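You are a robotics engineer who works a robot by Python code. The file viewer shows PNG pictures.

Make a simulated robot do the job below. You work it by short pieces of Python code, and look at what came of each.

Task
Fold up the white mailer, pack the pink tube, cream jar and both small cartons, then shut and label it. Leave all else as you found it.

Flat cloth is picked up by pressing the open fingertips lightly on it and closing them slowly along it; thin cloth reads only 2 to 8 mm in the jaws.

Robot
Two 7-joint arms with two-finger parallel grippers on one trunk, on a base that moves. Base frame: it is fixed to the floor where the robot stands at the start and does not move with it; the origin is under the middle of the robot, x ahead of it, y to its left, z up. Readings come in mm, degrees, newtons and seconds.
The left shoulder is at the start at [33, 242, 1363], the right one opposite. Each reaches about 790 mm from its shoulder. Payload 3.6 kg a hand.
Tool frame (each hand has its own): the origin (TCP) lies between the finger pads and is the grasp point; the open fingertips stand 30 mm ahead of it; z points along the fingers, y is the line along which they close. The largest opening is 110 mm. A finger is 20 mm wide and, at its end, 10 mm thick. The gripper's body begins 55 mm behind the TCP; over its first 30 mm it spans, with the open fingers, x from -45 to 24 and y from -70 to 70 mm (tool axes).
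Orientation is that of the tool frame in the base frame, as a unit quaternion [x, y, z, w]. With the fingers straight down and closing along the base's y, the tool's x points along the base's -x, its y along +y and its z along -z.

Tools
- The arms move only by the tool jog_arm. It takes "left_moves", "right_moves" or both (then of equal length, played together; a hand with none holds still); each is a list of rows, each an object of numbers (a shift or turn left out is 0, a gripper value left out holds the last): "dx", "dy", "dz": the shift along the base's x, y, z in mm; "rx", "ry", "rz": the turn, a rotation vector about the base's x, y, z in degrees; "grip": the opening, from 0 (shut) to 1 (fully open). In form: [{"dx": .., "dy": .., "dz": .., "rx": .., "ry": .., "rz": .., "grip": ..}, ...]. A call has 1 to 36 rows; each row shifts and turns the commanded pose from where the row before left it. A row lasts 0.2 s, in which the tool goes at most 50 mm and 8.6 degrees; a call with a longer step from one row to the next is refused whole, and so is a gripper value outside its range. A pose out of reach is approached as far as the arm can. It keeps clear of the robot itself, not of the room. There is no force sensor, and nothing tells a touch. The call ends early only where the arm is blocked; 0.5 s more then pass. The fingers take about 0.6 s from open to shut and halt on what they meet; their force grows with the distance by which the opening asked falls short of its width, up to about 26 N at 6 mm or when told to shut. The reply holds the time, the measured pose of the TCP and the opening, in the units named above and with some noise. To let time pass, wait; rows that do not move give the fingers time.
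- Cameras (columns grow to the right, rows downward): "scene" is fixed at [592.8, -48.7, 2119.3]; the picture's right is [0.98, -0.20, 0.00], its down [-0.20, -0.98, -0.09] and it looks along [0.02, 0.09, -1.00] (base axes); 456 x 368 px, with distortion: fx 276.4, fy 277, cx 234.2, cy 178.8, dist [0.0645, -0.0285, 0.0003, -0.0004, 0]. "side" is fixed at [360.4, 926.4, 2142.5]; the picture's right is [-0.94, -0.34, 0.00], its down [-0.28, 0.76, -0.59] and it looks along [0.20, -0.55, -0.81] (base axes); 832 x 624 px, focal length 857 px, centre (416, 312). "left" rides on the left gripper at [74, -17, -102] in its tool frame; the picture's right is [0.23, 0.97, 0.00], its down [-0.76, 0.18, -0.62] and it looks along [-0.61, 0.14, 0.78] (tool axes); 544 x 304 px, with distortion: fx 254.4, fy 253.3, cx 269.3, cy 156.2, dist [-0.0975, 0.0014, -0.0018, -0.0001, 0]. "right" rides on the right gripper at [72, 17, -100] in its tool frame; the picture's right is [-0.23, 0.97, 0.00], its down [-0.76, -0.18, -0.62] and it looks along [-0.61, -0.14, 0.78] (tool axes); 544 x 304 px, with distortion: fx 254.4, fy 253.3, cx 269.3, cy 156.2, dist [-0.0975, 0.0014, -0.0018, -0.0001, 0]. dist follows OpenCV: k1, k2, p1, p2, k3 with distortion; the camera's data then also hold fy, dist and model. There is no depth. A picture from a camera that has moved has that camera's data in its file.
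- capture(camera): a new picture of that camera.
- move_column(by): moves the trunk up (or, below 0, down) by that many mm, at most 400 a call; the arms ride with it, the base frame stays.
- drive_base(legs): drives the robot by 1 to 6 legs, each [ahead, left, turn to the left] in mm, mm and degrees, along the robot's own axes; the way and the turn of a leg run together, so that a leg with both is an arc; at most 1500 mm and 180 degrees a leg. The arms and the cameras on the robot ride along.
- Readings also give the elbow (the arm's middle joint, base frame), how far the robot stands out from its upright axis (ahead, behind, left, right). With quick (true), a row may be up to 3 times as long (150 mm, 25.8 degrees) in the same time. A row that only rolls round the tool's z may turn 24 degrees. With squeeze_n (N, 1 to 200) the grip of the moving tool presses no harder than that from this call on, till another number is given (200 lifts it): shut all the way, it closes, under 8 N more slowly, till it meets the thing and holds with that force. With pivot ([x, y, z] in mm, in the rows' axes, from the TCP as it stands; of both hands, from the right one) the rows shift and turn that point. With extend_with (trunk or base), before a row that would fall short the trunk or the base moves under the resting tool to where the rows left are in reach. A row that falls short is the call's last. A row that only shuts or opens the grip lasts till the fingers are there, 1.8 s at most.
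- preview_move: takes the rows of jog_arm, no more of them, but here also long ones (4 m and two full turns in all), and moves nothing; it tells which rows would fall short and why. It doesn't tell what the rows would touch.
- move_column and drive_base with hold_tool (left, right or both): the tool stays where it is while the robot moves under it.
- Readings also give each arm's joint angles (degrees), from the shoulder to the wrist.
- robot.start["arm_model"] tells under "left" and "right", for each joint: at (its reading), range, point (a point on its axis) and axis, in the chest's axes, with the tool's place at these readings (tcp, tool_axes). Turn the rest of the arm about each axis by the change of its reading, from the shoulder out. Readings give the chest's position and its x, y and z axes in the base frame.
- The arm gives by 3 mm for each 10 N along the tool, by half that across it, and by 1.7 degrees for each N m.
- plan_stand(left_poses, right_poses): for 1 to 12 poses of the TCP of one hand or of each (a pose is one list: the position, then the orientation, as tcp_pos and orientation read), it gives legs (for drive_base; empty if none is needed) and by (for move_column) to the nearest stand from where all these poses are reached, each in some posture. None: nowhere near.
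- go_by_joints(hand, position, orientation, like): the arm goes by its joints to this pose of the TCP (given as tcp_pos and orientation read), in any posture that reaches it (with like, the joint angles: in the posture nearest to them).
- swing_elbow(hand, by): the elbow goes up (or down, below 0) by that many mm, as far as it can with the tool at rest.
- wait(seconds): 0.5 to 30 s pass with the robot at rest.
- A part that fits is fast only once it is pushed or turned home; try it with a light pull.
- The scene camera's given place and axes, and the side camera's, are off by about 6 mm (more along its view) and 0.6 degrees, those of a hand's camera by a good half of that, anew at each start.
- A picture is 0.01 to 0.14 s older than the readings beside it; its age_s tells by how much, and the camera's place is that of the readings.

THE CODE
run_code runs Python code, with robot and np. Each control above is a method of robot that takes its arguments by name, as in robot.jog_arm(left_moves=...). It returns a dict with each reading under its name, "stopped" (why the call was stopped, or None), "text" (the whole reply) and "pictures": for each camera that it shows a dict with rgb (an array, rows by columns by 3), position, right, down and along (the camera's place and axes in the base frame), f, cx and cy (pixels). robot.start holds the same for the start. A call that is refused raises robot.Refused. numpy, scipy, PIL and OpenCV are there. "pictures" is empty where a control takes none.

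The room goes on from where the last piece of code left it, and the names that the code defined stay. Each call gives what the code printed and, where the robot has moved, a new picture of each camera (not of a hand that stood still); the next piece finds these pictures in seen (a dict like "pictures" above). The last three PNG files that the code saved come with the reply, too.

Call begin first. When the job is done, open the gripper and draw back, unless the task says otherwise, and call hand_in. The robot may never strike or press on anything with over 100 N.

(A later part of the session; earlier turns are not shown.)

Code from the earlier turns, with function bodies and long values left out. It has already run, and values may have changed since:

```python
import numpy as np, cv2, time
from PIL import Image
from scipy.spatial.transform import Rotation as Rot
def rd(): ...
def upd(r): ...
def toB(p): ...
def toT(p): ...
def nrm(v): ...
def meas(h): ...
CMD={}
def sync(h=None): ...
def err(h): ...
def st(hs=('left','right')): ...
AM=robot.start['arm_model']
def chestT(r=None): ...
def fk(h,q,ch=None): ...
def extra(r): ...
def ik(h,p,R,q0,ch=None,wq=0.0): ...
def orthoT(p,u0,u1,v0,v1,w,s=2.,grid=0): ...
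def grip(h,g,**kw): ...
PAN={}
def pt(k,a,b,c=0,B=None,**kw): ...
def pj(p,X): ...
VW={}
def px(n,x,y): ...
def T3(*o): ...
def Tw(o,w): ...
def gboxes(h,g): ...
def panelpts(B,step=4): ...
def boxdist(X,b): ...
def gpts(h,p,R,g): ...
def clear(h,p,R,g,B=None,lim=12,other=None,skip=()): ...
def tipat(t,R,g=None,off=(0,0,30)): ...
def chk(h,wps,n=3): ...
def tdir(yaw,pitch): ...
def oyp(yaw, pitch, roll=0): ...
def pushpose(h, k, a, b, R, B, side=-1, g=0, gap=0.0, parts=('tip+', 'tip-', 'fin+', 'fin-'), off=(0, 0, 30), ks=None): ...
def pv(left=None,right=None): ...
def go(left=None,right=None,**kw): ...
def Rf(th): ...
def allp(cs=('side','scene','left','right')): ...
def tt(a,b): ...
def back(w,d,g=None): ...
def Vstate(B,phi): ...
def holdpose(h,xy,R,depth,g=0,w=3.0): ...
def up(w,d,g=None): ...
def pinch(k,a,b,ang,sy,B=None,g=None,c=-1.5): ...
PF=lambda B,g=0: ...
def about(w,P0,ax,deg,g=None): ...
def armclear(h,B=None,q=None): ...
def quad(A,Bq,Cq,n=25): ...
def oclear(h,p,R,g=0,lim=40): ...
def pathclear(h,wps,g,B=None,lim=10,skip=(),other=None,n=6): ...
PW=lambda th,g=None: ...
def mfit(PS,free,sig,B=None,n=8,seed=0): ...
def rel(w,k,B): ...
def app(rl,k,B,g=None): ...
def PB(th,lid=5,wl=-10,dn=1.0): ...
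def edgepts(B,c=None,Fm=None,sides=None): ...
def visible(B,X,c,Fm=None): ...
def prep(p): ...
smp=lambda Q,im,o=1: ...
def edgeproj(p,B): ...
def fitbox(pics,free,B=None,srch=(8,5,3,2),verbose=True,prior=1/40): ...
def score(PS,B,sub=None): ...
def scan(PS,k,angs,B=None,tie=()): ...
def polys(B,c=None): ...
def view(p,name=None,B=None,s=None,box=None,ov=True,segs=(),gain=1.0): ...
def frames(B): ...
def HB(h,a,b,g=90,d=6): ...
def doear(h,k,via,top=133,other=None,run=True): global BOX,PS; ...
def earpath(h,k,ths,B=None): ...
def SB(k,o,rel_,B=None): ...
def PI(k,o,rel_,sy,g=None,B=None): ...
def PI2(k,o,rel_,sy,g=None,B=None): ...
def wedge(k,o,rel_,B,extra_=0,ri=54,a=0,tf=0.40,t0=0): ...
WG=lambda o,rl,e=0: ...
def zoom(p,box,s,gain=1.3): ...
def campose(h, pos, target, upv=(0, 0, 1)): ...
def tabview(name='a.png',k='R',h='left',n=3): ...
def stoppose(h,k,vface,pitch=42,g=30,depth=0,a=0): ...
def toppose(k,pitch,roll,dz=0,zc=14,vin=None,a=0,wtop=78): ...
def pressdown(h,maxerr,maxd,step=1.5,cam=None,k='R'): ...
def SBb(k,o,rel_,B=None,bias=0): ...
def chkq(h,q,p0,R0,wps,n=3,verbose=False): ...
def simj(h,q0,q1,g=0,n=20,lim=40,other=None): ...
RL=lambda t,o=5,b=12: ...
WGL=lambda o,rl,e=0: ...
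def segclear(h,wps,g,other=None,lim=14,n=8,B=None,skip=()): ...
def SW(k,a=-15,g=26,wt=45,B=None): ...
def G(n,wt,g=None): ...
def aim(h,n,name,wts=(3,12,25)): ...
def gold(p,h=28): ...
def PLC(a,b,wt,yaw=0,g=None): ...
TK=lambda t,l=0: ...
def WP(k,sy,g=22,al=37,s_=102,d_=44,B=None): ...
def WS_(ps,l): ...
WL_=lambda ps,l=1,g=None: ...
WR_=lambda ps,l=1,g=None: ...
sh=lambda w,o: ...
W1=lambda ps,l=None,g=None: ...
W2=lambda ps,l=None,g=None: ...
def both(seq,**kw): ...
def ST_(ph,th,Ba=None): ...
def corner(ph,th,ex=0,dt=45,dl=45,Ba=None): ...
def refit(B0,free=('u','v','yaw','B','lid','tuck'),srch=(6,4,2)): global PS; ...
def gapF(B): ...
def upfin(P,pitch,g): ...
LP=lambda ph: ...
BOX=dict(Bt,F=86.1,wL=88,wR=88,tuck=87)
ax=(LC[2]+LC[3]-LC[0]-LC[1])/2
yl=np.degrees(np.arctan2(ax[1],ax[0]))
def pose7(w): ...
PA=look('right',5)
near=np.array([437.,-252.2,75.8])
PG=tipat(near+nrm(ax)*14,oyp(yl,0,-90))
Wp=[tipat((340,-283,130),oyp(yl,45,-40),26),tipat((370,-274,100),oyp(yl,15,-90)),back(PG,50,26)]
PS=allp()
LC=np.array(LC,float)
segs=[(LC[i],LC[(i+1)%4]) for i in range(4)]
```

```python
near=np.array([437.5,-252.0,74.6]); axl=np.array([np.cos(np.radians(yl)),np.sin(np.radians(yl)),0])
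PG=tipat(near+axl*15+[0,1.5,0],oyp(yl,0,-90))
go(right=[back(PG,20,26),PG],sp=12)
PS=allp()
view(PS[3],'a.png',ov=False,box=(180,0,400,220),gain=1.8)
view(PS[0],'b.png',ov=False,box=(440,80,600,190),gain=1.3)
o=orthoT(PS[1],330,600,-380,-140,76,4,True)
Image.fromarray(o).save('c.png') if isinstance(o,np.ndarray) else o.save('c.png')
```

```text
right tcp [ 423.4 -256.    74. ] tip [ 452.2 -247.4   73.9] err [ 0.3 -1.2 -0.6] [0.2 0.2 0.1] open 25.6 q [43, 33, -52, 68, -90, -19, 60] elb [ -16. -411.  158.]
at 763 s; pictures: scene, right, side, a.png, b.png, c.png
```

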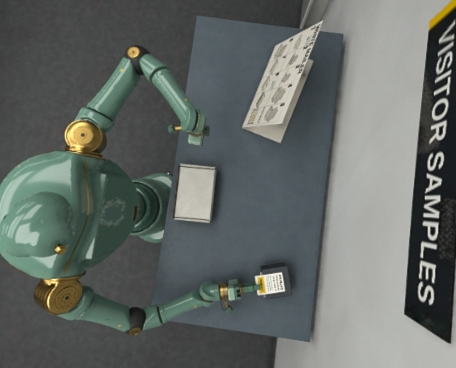

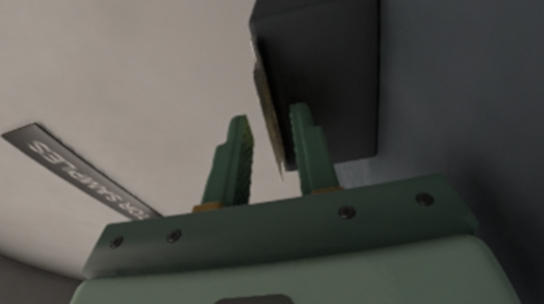

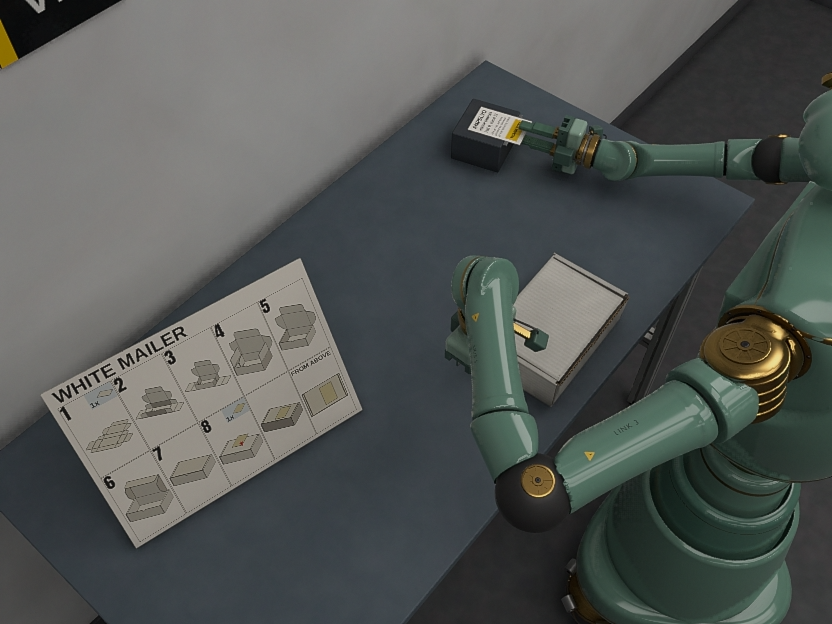

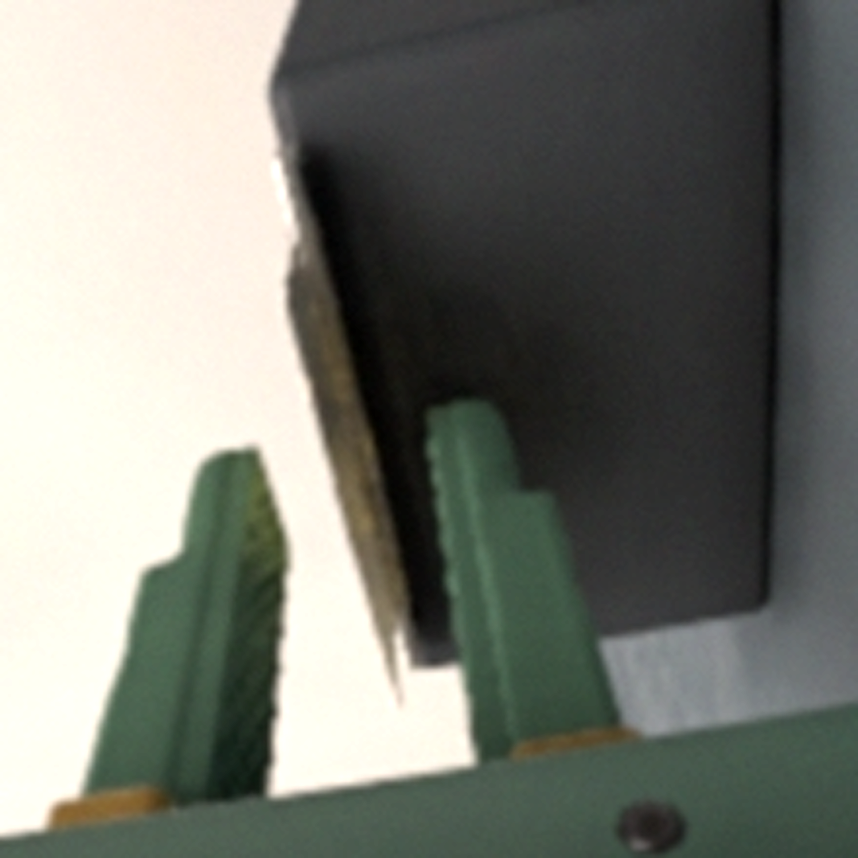

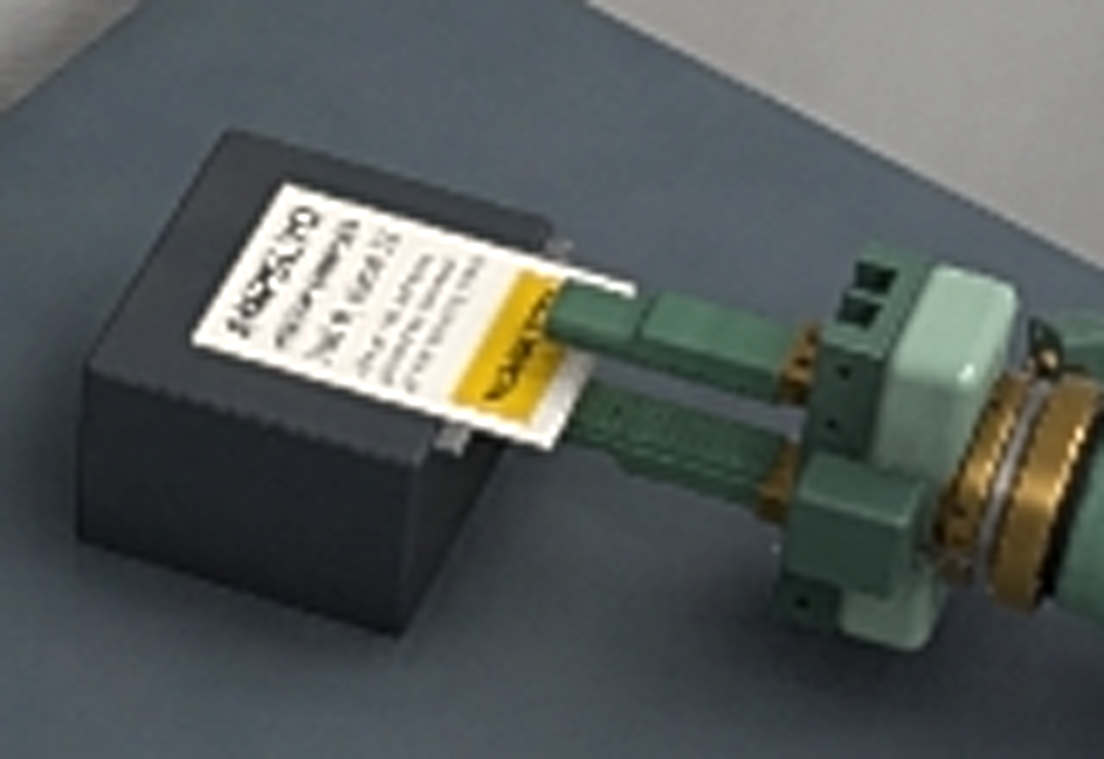

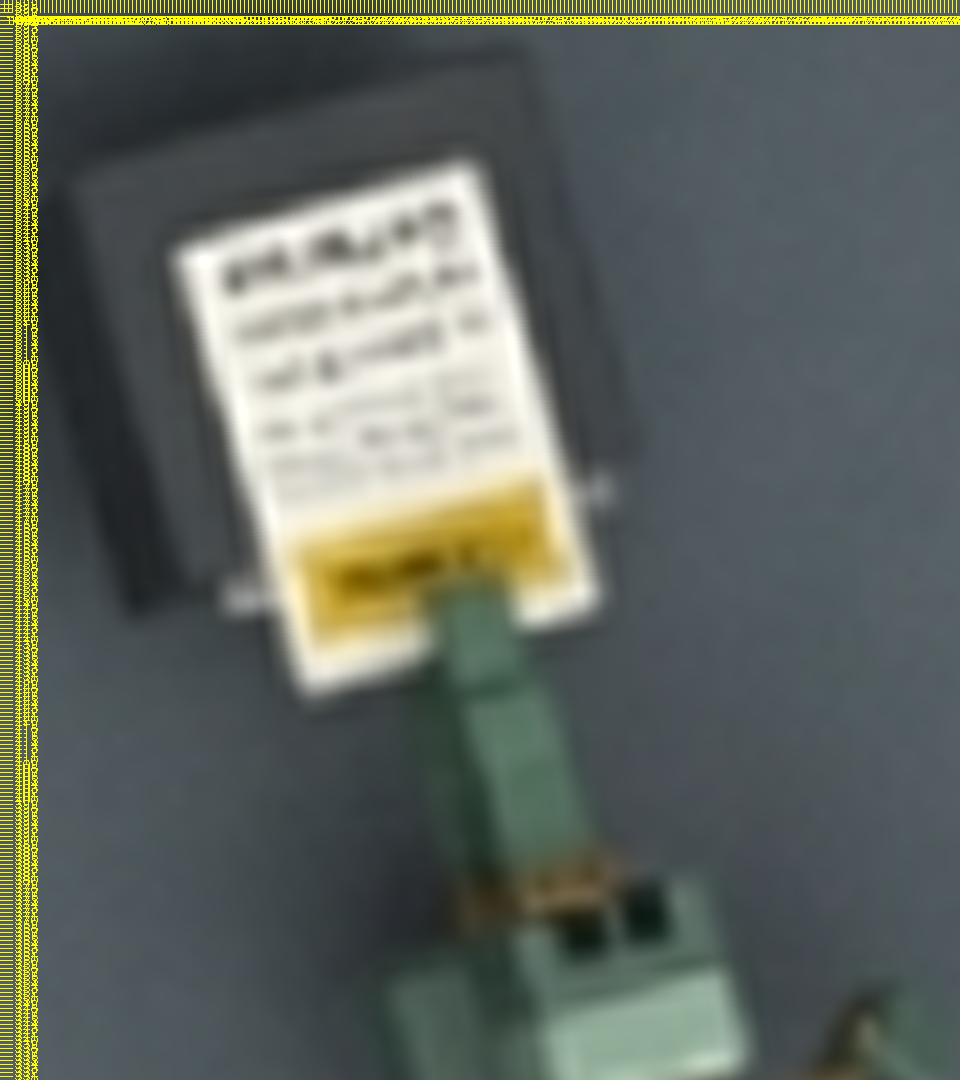

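```python
print(grip('right',8)); print(grip('right',0))
robot.wait(seconds=0.5); st()
PS=allp()
view(PS[3],'a.png',ov=False,box=(180,0,400,220),gain=1.8)
view(PS[0],'b.png',ov=False,box=(440,80,600,190),gain=1.3)
PSG=PS; MG=meas('right')
```

```text
6.8
0.4
left tcp [129.  320.5 192.3] tip [128.7 320.5 162.3] err [ 0.1 -0.3 -0.1] [0. 0. 0.] open 0.1 q [81, 73, -70, 121, 129, -119, 87] elb [-85. 511. 352.]
right tcp [ 423.3 -257.1   76.4] tip [ 452.  -248.5   76.4] err [ 0.2 -2.3  1.8] [0.1 0.1 0.1] open 0.4 q [43, 33, -52, 69, -90, -19, 60] elb [ -16. -411.  158.]
at 765 s; pictures: scene, right, side, a.png, b.png
```

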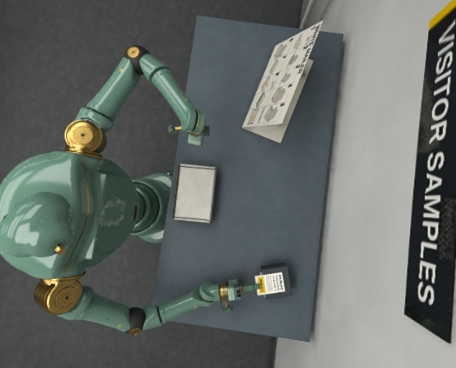

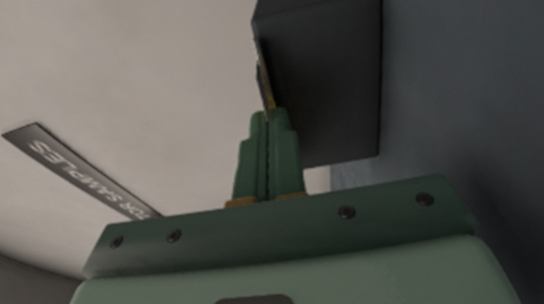

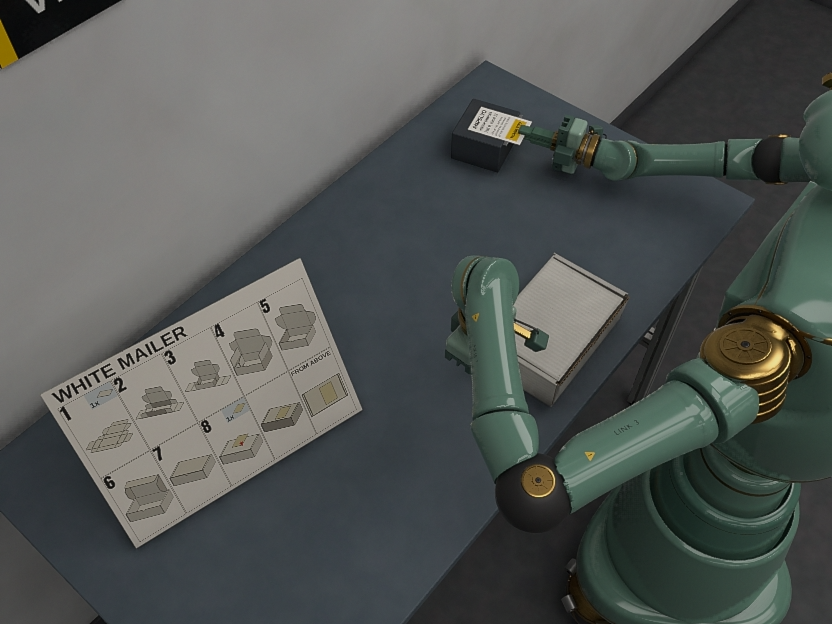

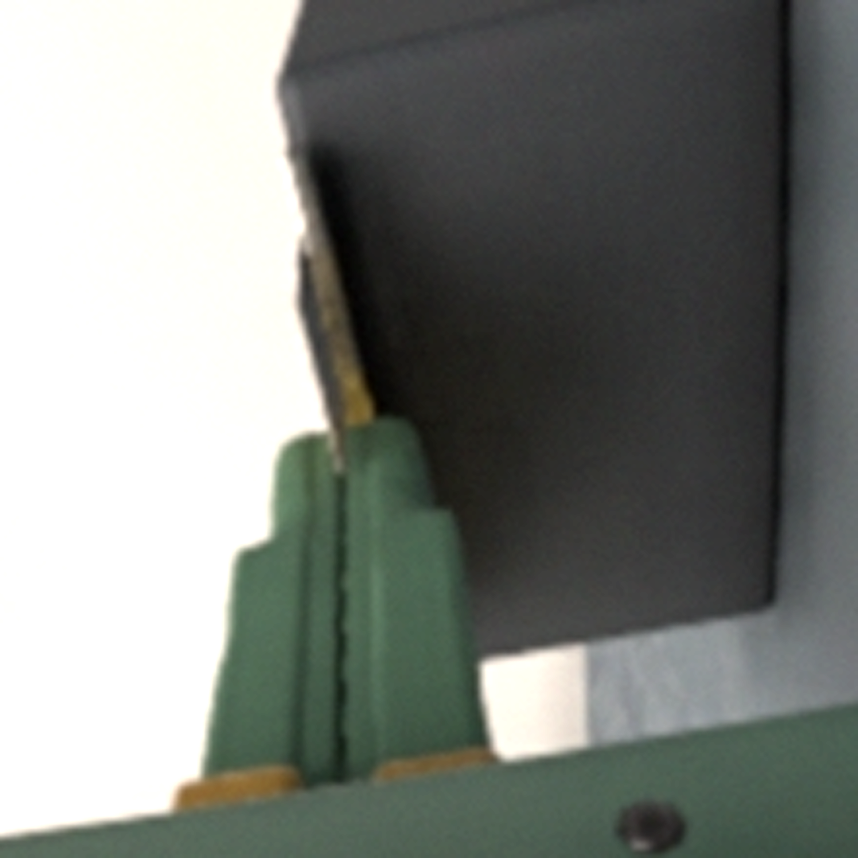

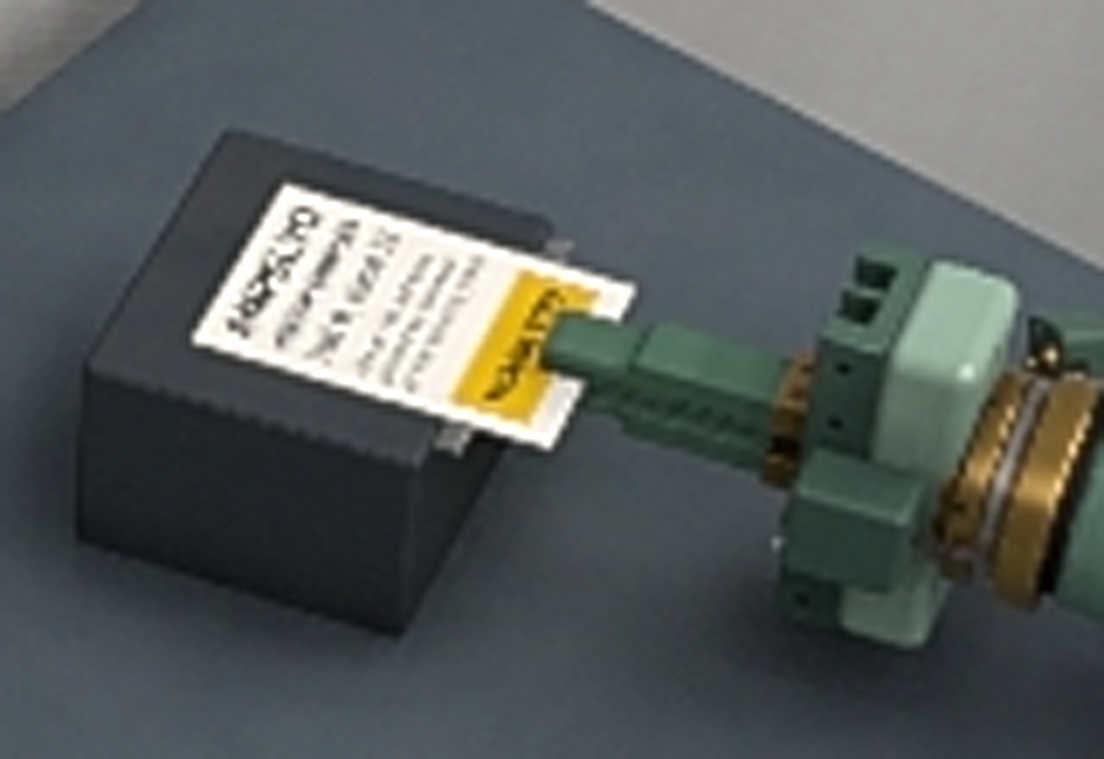

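```python
p0,R0=CMD['right']
for i in range(1,5):
    go(right=[(p0+np.array([0,0,2.0*i])-axl*2.0*i,R0)],sp=3,quiet=True)
    print(i,meas('right')[0].round(1),err('right')[0].round(1),rd()['right_opening'])
PS=allp()
view(PS[3],'a.png',ov=False,box=(180,0,400,220),gain=1.8)
view(PS[0],'b.png',ov=False,box=(440,80,600,190),gain=1.3)
```

```text
1 [ 422.5 -257.8   75.1] [ 1.3 -2.4 -1.5] 0.4
2 [ 419.2 -257.9   78.1] [-0.1 -1.9 -0.5] 0.4
3 [ 418.9 -259.3   80.6] [ 1.5 -2.8  0. ] 0.4
4 [ 416.1 -259.9   83.1] [ 0.6 -2.8  0.5] 0.4
at 768 s; pictures: scene, right, side, a.png, b.png
```

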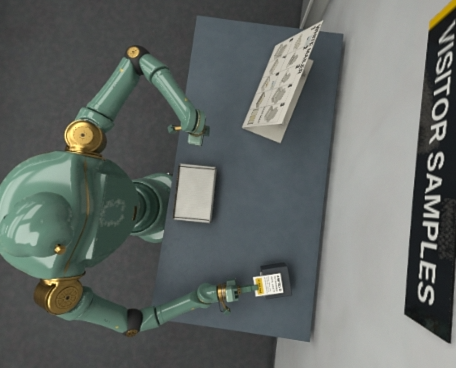

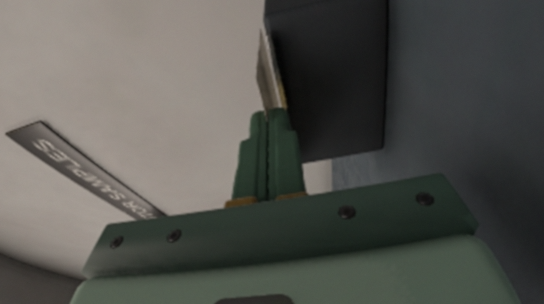

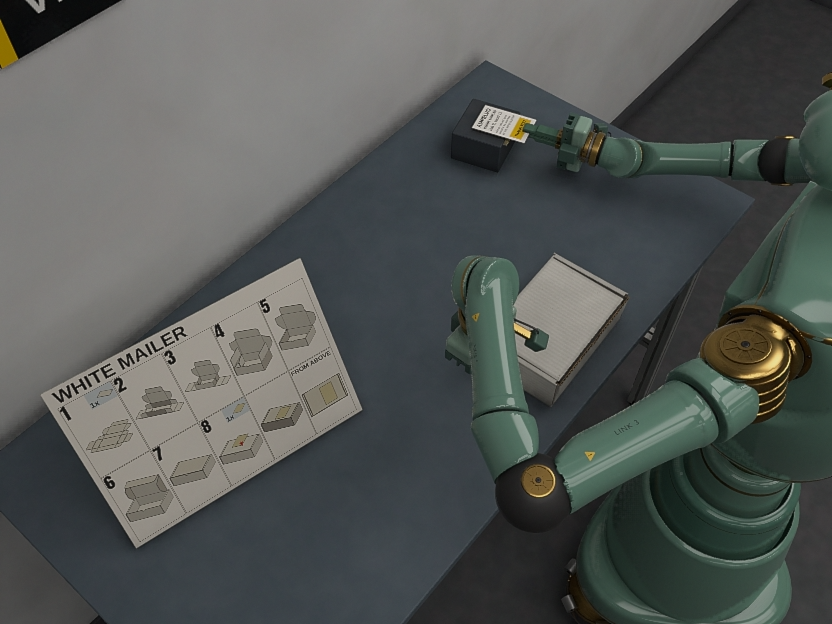

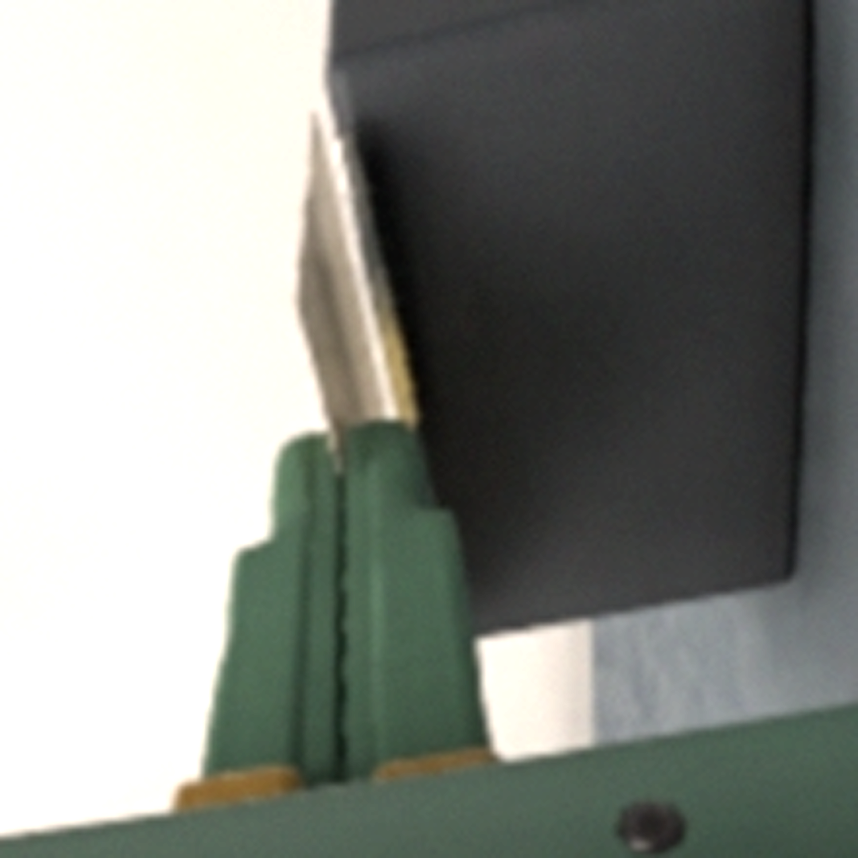

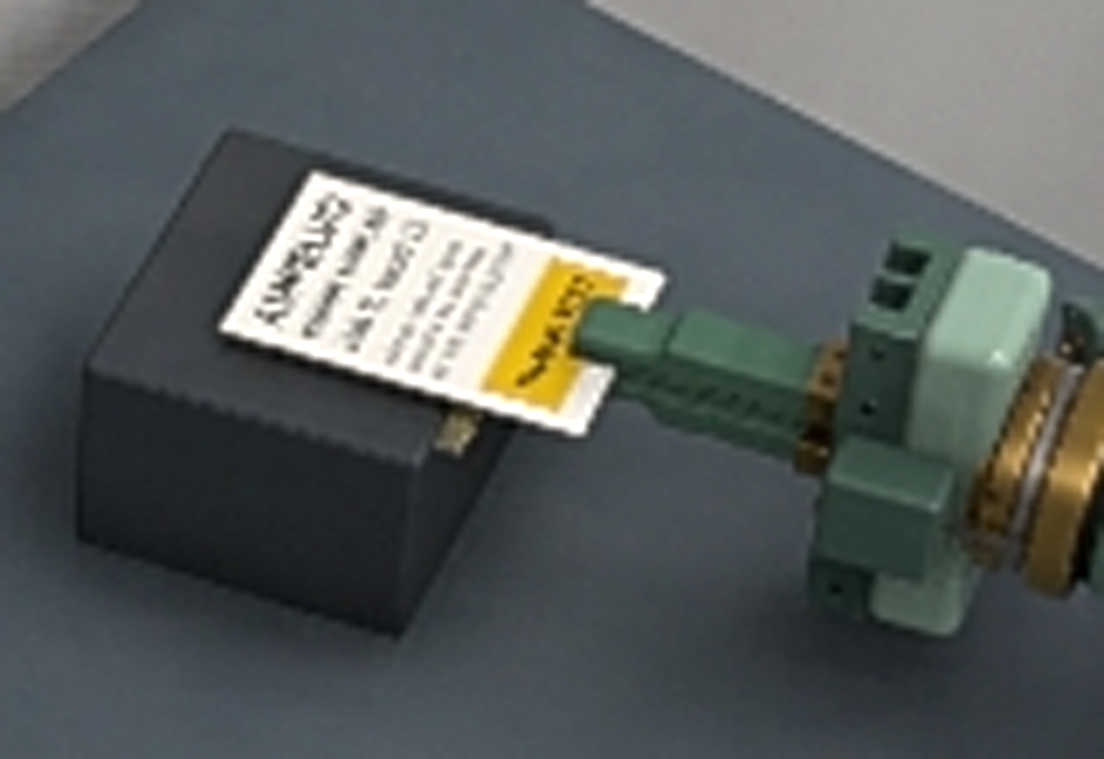

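```python
p0,R0=CMD['right']
go(right=[(p0+np.array([0,0,25])-axl*10,R0),(p0+np.array([0,0,70])-axl*60,R0)],sp=15)
PS=allp()
view(PS[3],'a.png',ov=False,box=(180,0,400,220),gain=1.3)
view(PS[0],'b.png',ov=False,box=(440,60,620,190),gain=1.3)
```

```text
right tcp [ 357.5 -275.9  151.3] tip [ 386.2 -267.2  151.2] err [-0.5 -1.6 -1.3] [-0.1  0.2  0.1] open 0.4 q [39, 50, -52, 99, -41, -27, 22] elb [ -60. -490.  201.]
at 770 s; pictures: scene, right, side, a.png, b.png
```

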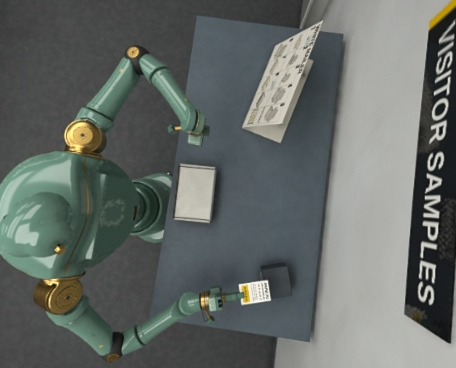

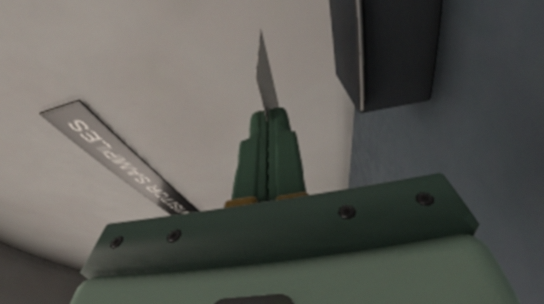

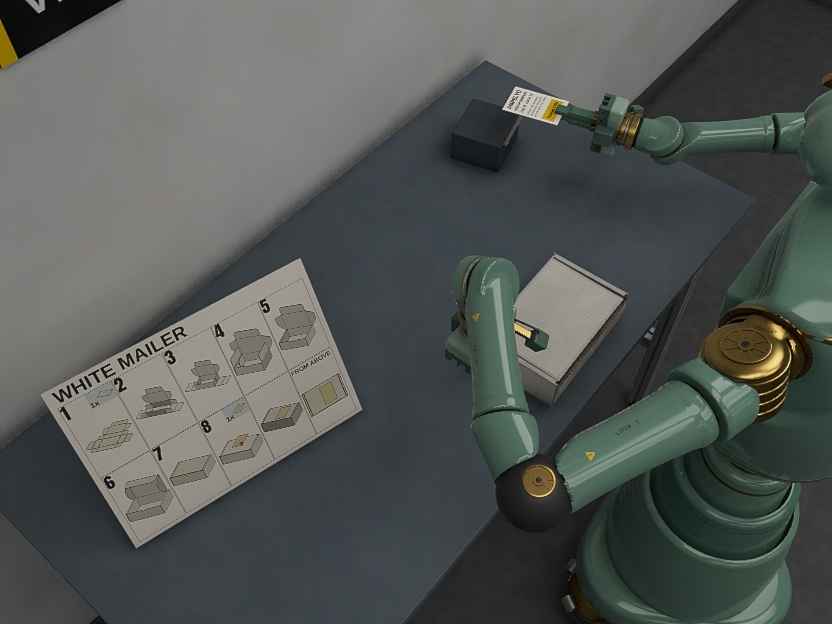

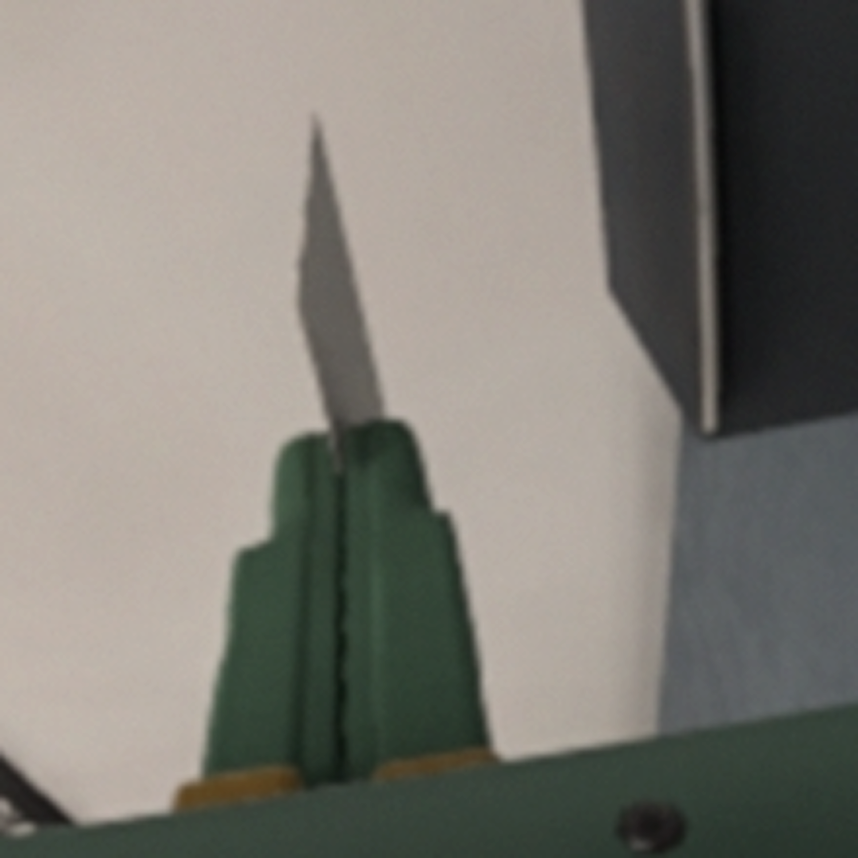

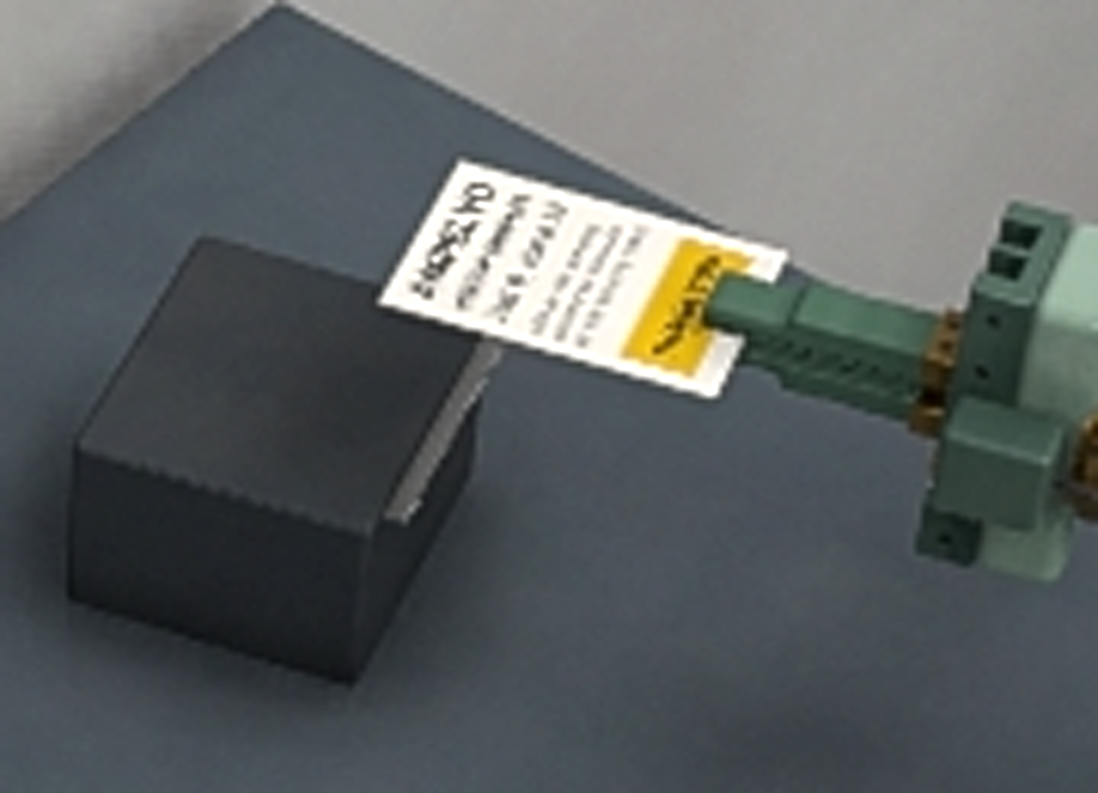

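```python
print(BOX); r=rd(); print({k:v for k,v in r.items() if 'chest' in k or 'base' in k or 'stand' in k or 'out' in k})
```

```text
{'u': 125.11774842718526, 'v': 92.5267502850442, 'w': 3.0, 'yaw': 2.443456631028787, 'pitch': 0, 'roll': 0.0, 'F': 86.1, 'B': 90.8571065567807, 'lid': 91.29713923031008, 'tuck': 87, 'eFL': 90, 'eBL': 90, 'wL': 88, 'oL': 89, 'rL': 90, 'iL': 90, 'eFR': 90, 'eBR': 90, 'wR': 88, 'oR': 89, 'rR': 90, 'iR': 90, 'hc': -1.5}
{"right joints allow a turn about the tool's z of": [310.0, -250.0], 'stands out': [644.0, 303.0, 602.0, 545.0], 'chest position': [70.0, 25.8, 1226.5], 'chest axes': [[0.9376, -0.3282, -0.1153], [0.3304, 0.9439, -0.0001], [0.1089, -0.038, 0.9933]]}
at 770 s; pictures: none, as the robot has not moved
```

```python
print({k:(np.round(v['poly'],1).tolist() if 'poly' in v else list(v.keys())) for k,v in PAN.items() if k in('base','lid')})
print(PAN['lid'])
pm,Rm=meas('right')
def intool(o,y=0.0):
    # intersection of pixel ray with tool plane y
    A=Tw(o,0); c=toT(VW[o[0]][0]['position']); d=A-c
    cl=Rm.inv().apply(c-pm); dl=Rm.inv().apply(d); t=(y-cl[1])/dl[1]; return cl+t*dl
for nm,xy in dict(FL=(378,301),FR=(462,158),NR=(790,252),NL=(716,398)).items(): print(nm,intool(('b',*xy)).round(1))
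print(T3(('a',315,112),('b',462,158)))
X=T3(('a',315,112),('b',462,158))[0]; print(Rm.inv().apply(X-pm))
X=T3(('a',299,300),('b',790,252)); print(X,Rm.inv().apply(X[0]-pm))
print(Rm.as_matrix().round(2))
```

```text
{'base': [[-77.2, -118.0, 0.0], [77.2, -118.0, 0.0], [77.2, 118.0, 0.0], [-77.2, 118.0, 0.0]], 'lid': [[151.0, -108.0, 0.0], [151.0, 108.0, 0.0], [301.4, 108.0, 0.0], [301.4, -108.0, 0.0]]}
{'par': 'B', 'hp': array([151.,   0.,   0.]), 'ax': array([ 0., -1.,  0.]), 'poly': array([[ 151. , -108. ,    0. ],
       [ 151. ,  108. ,    0. ],
       [ 301.4,  108. ,    0. ],
       [ 301.4, -108. ,    0. ]]), 'pts': array([[ 151. , -108. ,   -1.5],
       [ 155. , -108. ,   -1.5],
       [ 159. , -108. ,   -1.5],
       ...,
       [ 155. , -108. ,   -1.5],
       [ 153. , -108. ,   -1.5],
       [ 151. , -108. ,   -1.5]], shape=(2426, 3))}
FL [-33.1   0.  130. ]
FR [ 45.3   0.  128.5]
NR [42.4  0.  13. ]
NL [-34.8   0.   13.8]
(array([ 491.2, -278.1,  152.7]), [1.4, 1.4])
[ 40.8  -1.9 127.4]
(array([ 381. , -310.5,  151.8]), [1.2, 1.2]) [39.9 -0.5 12.6]
[[ 0.3 -0.   1. ]
 [-1.  -0.   0.3]
 [ 0.  -1.  -0. ]]
at 770 s; pictures: none, as the robot has not moved
```

```python
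LT=np.array([[-35.5,0,13.5],[40.5,0,12.8],[41.8,0,127.8],[-34.2,0,128.5]])  # NL NR FR FL in tool frame
def labpose(pitch,wfar,a=0.,b=-20.4,yaw=0.,g=None):
    R=oyp(BOX['yaw']+yaw+0.6,pitch,-90)
    far=(LT[2]+LT[3])/2; P=pt('base',a+57.3,b); P[2]=wfar
    return (P-R.apply(far),R,g)
w=labpose(10,77); print(w[0], w[0]+w[1].apply([0,0,30]), w[0]+w[1].apply([0,0,-190]))
Lp=[PLC(45,-20,78),PLC(45,-50,78),PLC(-45,-50,78),PLC(-45,10,78)]
r=robot.plan_stand(right_poses=[pose7(w),pose7(back(w,60))],left_poses=[pose7(x) for x in Lp]); print(r['text'] if isinstance(r,dict) else r)
```

```text
[57.  71.7 99.3] [86.5 73.3 94. ] [-129.8   61.7  132.2]
legs: [[-75.0, 75.0, 0.0], [0.0, 0.0, -15.0]]
by: 100.0
at 770 s; pictures: scene, side
```

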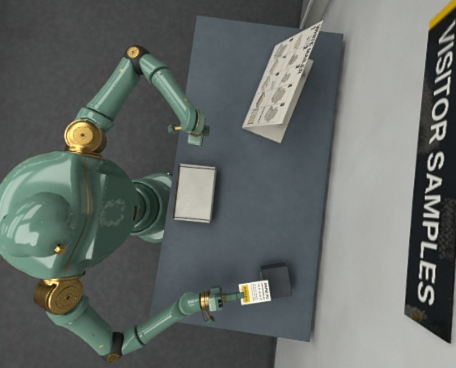

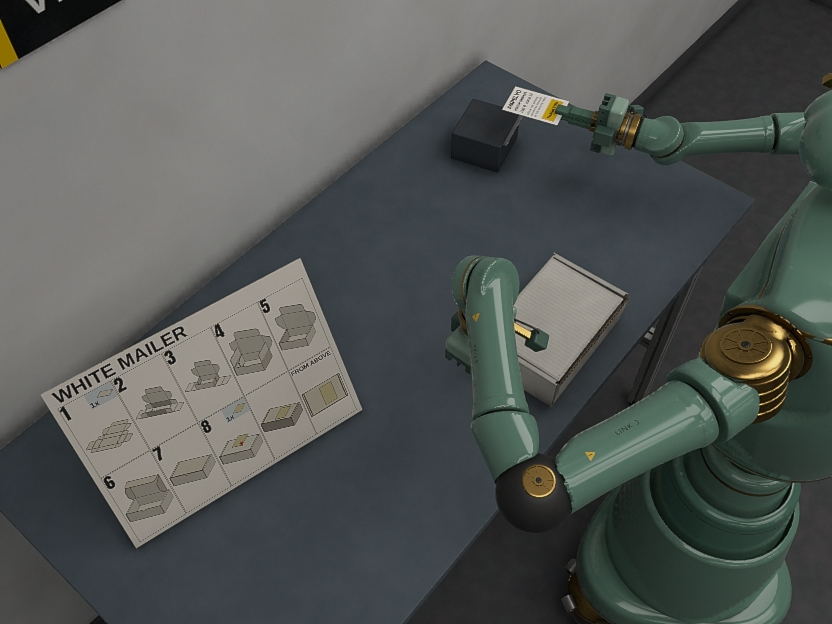

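```python
c0,Rc0=chestT()
def chat(du,dv,dw=0,turn=0):
    cT=toT(c0)+[du,dv,dw]; return (toB(cT),Rot.from_euler('z',turn,degrees=True)*Rc0)
def simpath(h,q,wps,ch,n=8):
    lo,hi=np.array(AM[h]['range']).T; p0,R0=fk(h,q,ch)[:2]; out=[]
    for w_ in wps:
        p,R=w_[0],w_[1]
        for s in np.linspace(0,1,n+1)[1:]:
            q,e=ik(h,p0+(p-p0)*s,Rot.from_rotvec((R*R0.inv()).as_rotvec()*s)*R0,q,ch)
        p0,R0=p,R
        out.append((round(e,3),q.round().astype(int).tolist(),round(np.min(np.minimum(q-lo,hi-q))),fk(h,q,ch)[2][3].round()))
    return out
print(np.array(AM['right']['range']).tolist(),np.array(AM['left']['range']).tolist())
qR=np.array(rd()['right_joint angles']); qL=np.array(rd()['left_joint angles'])
for du,dv,dw,tn in[(-140,150,0,0),(-140,200,0,0),(-170,180,0,0),(-120,200,0,-15),(-140,150,80,0)]:
    ch=chat(du,dv,dw,tn); print(du,dv,dw,tn)
    for x in simpath('right',qR,[up(w,60),w,back(w,50)],ch): print('  R',x)
    for x in simpath('left',qL,[up(Lp[0],60),Lp[0],Lp[1]],ch): print('  L',x)
```

```text
[[-66.0, 170.0], [-23.0, 147.0], [-147.0, 147.0], [2.0, 144.0], [-164.0, 164.0], [-164.0, 164.0], [-172.0, 172.0]] [[-66.0, 170.0], [-23.0, 147.0], [-147.0, 147.0], [2.0, 144.0], [-164.0, 164.0], [-164.0, 164.0], [-172.0, 172.0]]
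-140 150 0 0
  R (np.float64(0.0), [28, 21, -63, 126, -14, -94, 1], 18, array([-211., -200.,   98.]))
  R (np.float64(0.0), [26, 23, -67, 117, -23, -88, 10], 27, array([-223., -210.,   97.]))
  R (np.float64(0.0), [20, 24, -70, 125, -26, -93, 9], 19, array([-253., -216.,   89.]))
  L (np.float64(0.0), [89, -14, -75, 36, 111, -116, 89], 9, array([-43., 269., 345.]))
  L (np.float64(0.0), [84, -16, -77, 32, 104, -107, 82], 7, array([-50., 260., 317.]))
  L (np.float64(0.059), [88, -22, -90, 20, 114, -99, 76], 1, array([-62., 227., 333.]))
-140 200 0 0
  R (np.float64(0.0), [27, 31, -61, 131, -12, -91, 3], 13, array([-221., -202.,  115.]))
  R (np.float64(0.0), [24, 32, -65, 122, -22, -84, 11], 22, array([-235., -207.,  113.]))
  R (np.float64(0.0), [18, 34, -67, 130, -26, -89, 11], 14, array([-264., -216.,  108.]))
  L (np.float64(0.113), [95, -22, -90, 22, 121, -105, 81], 1, array([-59., 277., 365.]))
  L (np.float64(0.136), [88, -22, -90, 21, 113, -97, 77], 1, array([-62., 277., 332.]))
  L (np.float64(0.307), [86, -22, -81, 21, 102, -97, 79], 1, array([-63., 277., 328.]))
-170 180 0 0
  R (np.float64(0.0), [31, 26, -61, 125, -10, -89, 2], 19, array([-228., -200.,  116.]))
  R (np.float64(0.0), [29, 27, -65, 116, -20, -82, 10], 28, array([-241., -205.,  111.]))
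  R (np.float64(0.0), [23, 29, -67, 125, -23, -88, 10], 19, array([-270., -213.,  104.]))
  L (np.float64(0.134), [95, -22, -90, 17, 120, -102, 74], 1, array([-89., 257., 366.]))
  L (np.float64(0.149), [88, -22, -90, 16, 113, -95, 70], 1, array([-92., 257., 334.]))
  L (np.float64(0.259), [88, -22, -90, 17, 111, -92, 72], 1, array([-92., 257., 333.]))
-120 200 0 -15
  R (np.float64(0.0), [34, 22, -69, 125, -11, -82, -3], 19, array([-256., -187.,  113.]))
  R (np.float64(0.0), [31, 23, -73, 116, -22, -75, 5], 28, array([-271., -190.,  108.]))
  R (np.float64(0.0), [26, 26, -75, 125, -24, -80, 4], 19, array([-303., -200.,  102.]))
  L (np.float64(0.0), [88, 6, -79, 64, 118, -118, 112], 29, array([ 46., 335., 336.]))
  L (np.float64(0.0), [82, 6, -79, 61, 109, -111, 107], 29, array([ 39., 332., 301.]))
  L (np.float64(0.0), [83, -1, -79, 52, 107, -110, 104], 22, array([ 29., 296., 306.]))
-140 150 80 0
  R (np.float64(0.0), [21, 21, -64, 114, -29, -81, 8], 30, array([-244., -203.,  167.]))
  R (np.float64(0.0), [20, 21, -67, 103, -38, -76, 18], 41, array([-250., -200.,  164.]))
  R (np.float64(0.0), [14, 23, -69, 110, -40, -81, 17], 34, array([-282., -211.,  160.]))
  L (np.float64(0.0), [82, -17, -75, 28, 99, -105, 79], 6, array([-55., 253., 387.]))
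  L (np.float64(0.027), [79, -22, -90, 15, 106, -90, 67], 1, array([-71., 227., 372.]))
  L (np.float64(0.123), [79, -22, -90, 17, 104, -88, 69], 1, array([-72., 227., 371.]))
at 770 s; pictures: none, as the robot has not moved
```

```python
ch=chat(-135,185,0,-20)
for x in simpath('right',qR,[up(w,60),w,back(w,50)],ch): print('  R',x)
for x in simpath('left',qL,[up(Lp[0],60),Lp[0],Lp[1],Lp[2],Lp[3]],ch): print('  L',x)
r=upd(robot.drive_base(legs=[[-130,200,0],[0,0,-20]])); print(r['stopped'],extra(r)); sync(); st()
print(toT(chestT()[0]))
```

```text
R (np.float64(0.0), [38, 15, -72, 117, -10, -79, -5], 27, array([-270., -180.,  116.]))
  R (np.float64(0.0), [36, 16, -76, 109, -21, -71, 3], 35, array([-285., -182.,  109.]))
  R (np.float64(0.0), [31, 20, -77, 119, -22, -77, 2], 25, array([-317., -192.,  100.]))
  L (np.float64(0.0), [88, 16, -78, 71, 119, -118, 114], 39, array([ 56., 339., 335.]))
  L (np.float64(0.0), [81, 16, -78, 69, 110, -111, 109], 39, array([ 49., 337., 299.]))
  L (np.float64(0.0), [82, 9, -78, 61, 109, -111, 107], 32, array([ 42., 303., 302.]))
  L (np.float64(0.0), [82, 14, -83, 84, 112, -112, 127], 37, array([ 47., 328., 298.]))
  L (np.float64(0.0), [81, 25, -83, 97, 112, -112, 129], 43, array([ 51., 389., 297.]))
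None []
left tcp [ 90.2 364.3 192.6] tip [ 89.9 364.4 162.6] err [0. 0. 0.] [0. 0. 0.] open 0.1 q [81, 73, -70, 121, 130, -119, 87] elb [-50. 614. 351.]
right tcp [ 100.7 -275.   152.6] tip [ 130.6 -276.7  152.6] err [0. 0. 0.] [0. 0. 0.] open 0.4 q [39, 50, -52, 99, -41, -27, 22] elb [-365. -336.  199.]
[-352.3  157.9  375.4]
at 773 s; pictures: scene, right, left, side
```

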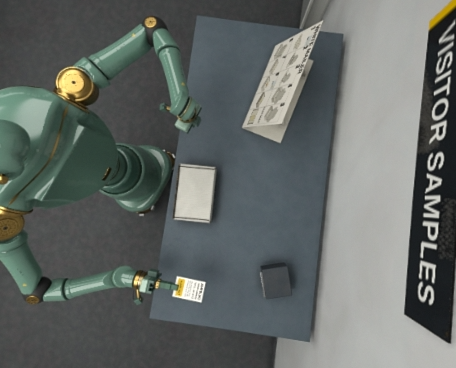

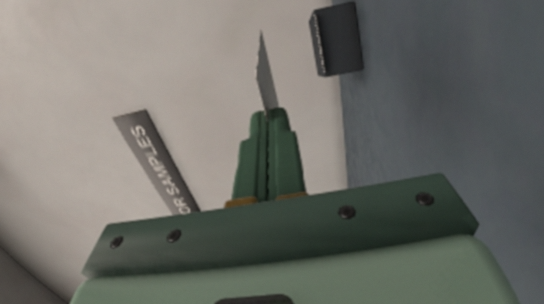

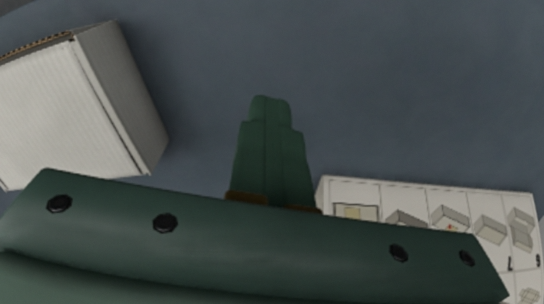

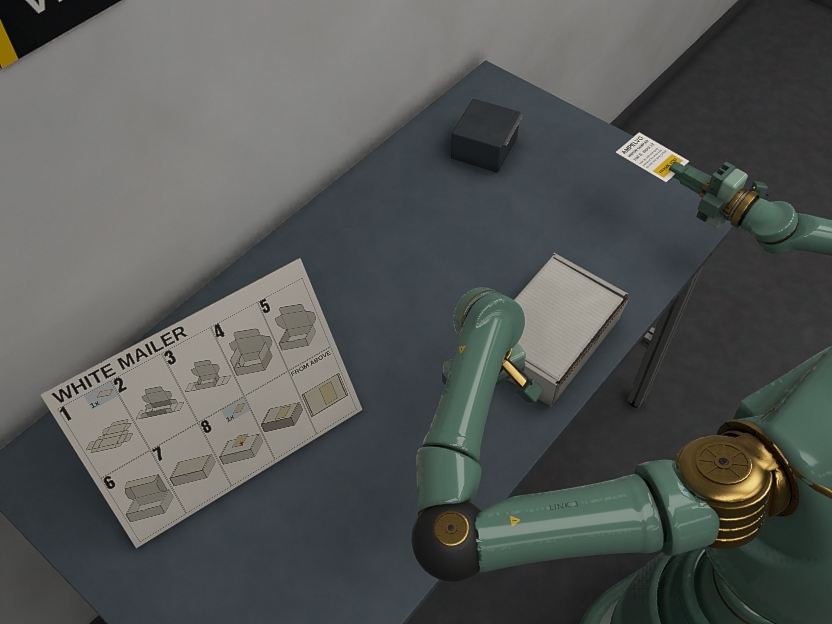

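```python
w=labpose(9,97)
print(chk('right',[up(w,55),w]))
go(right=[up(w,55),w],sp=20)
PS=allp()
def labsegs(LTx=None):
    pm,Rm=meas('right'); X=pm+Rm.apply(LT if LTx is None else LTx); return [(X[i],X[(i+1)%4]) for i in range(4)]
def tgt():
    X=[pt('base',a,b,73.5) for a,b in[(-57.5,17.6),(-57.5,-58.4),(57.5,-58.4),(57.5,17.6)]]; return [(X[i],X[(i+1)%4]) for i in range(4)]
view(PS[0],'a.png',segs=labsegs(),gain=1.2)
view(PS[3],'b.png',segs=labsegs(),gain=1.2)
view(PS[1],'c.png',segs=labsegs(),gain=1.0)
```

```text
[ 57.  72. 172.] e 0.0 [40, 14, -72, 118, -9, -81, -4] marg 26 elb [-263. -183.  121.]
[ 57.  72. 117.] e 0.0 [38, 16, -76, 111, -18, -74, 3] marg 33 elb [-278. -185.  113.]
None
right tcp [ 56.8  72.3 116.9] tip [ 86.4  73.8 112.1] err [ 0.2  0.6 -0.1] [ 0.1  0.1 -0.1] open 0.4 q [36, 15, -75, 111, -19, -73, 1] elb [-282. -184.  109.]
at 778 s; pictures: scene, right, side, a.png, b.png, c.png
```

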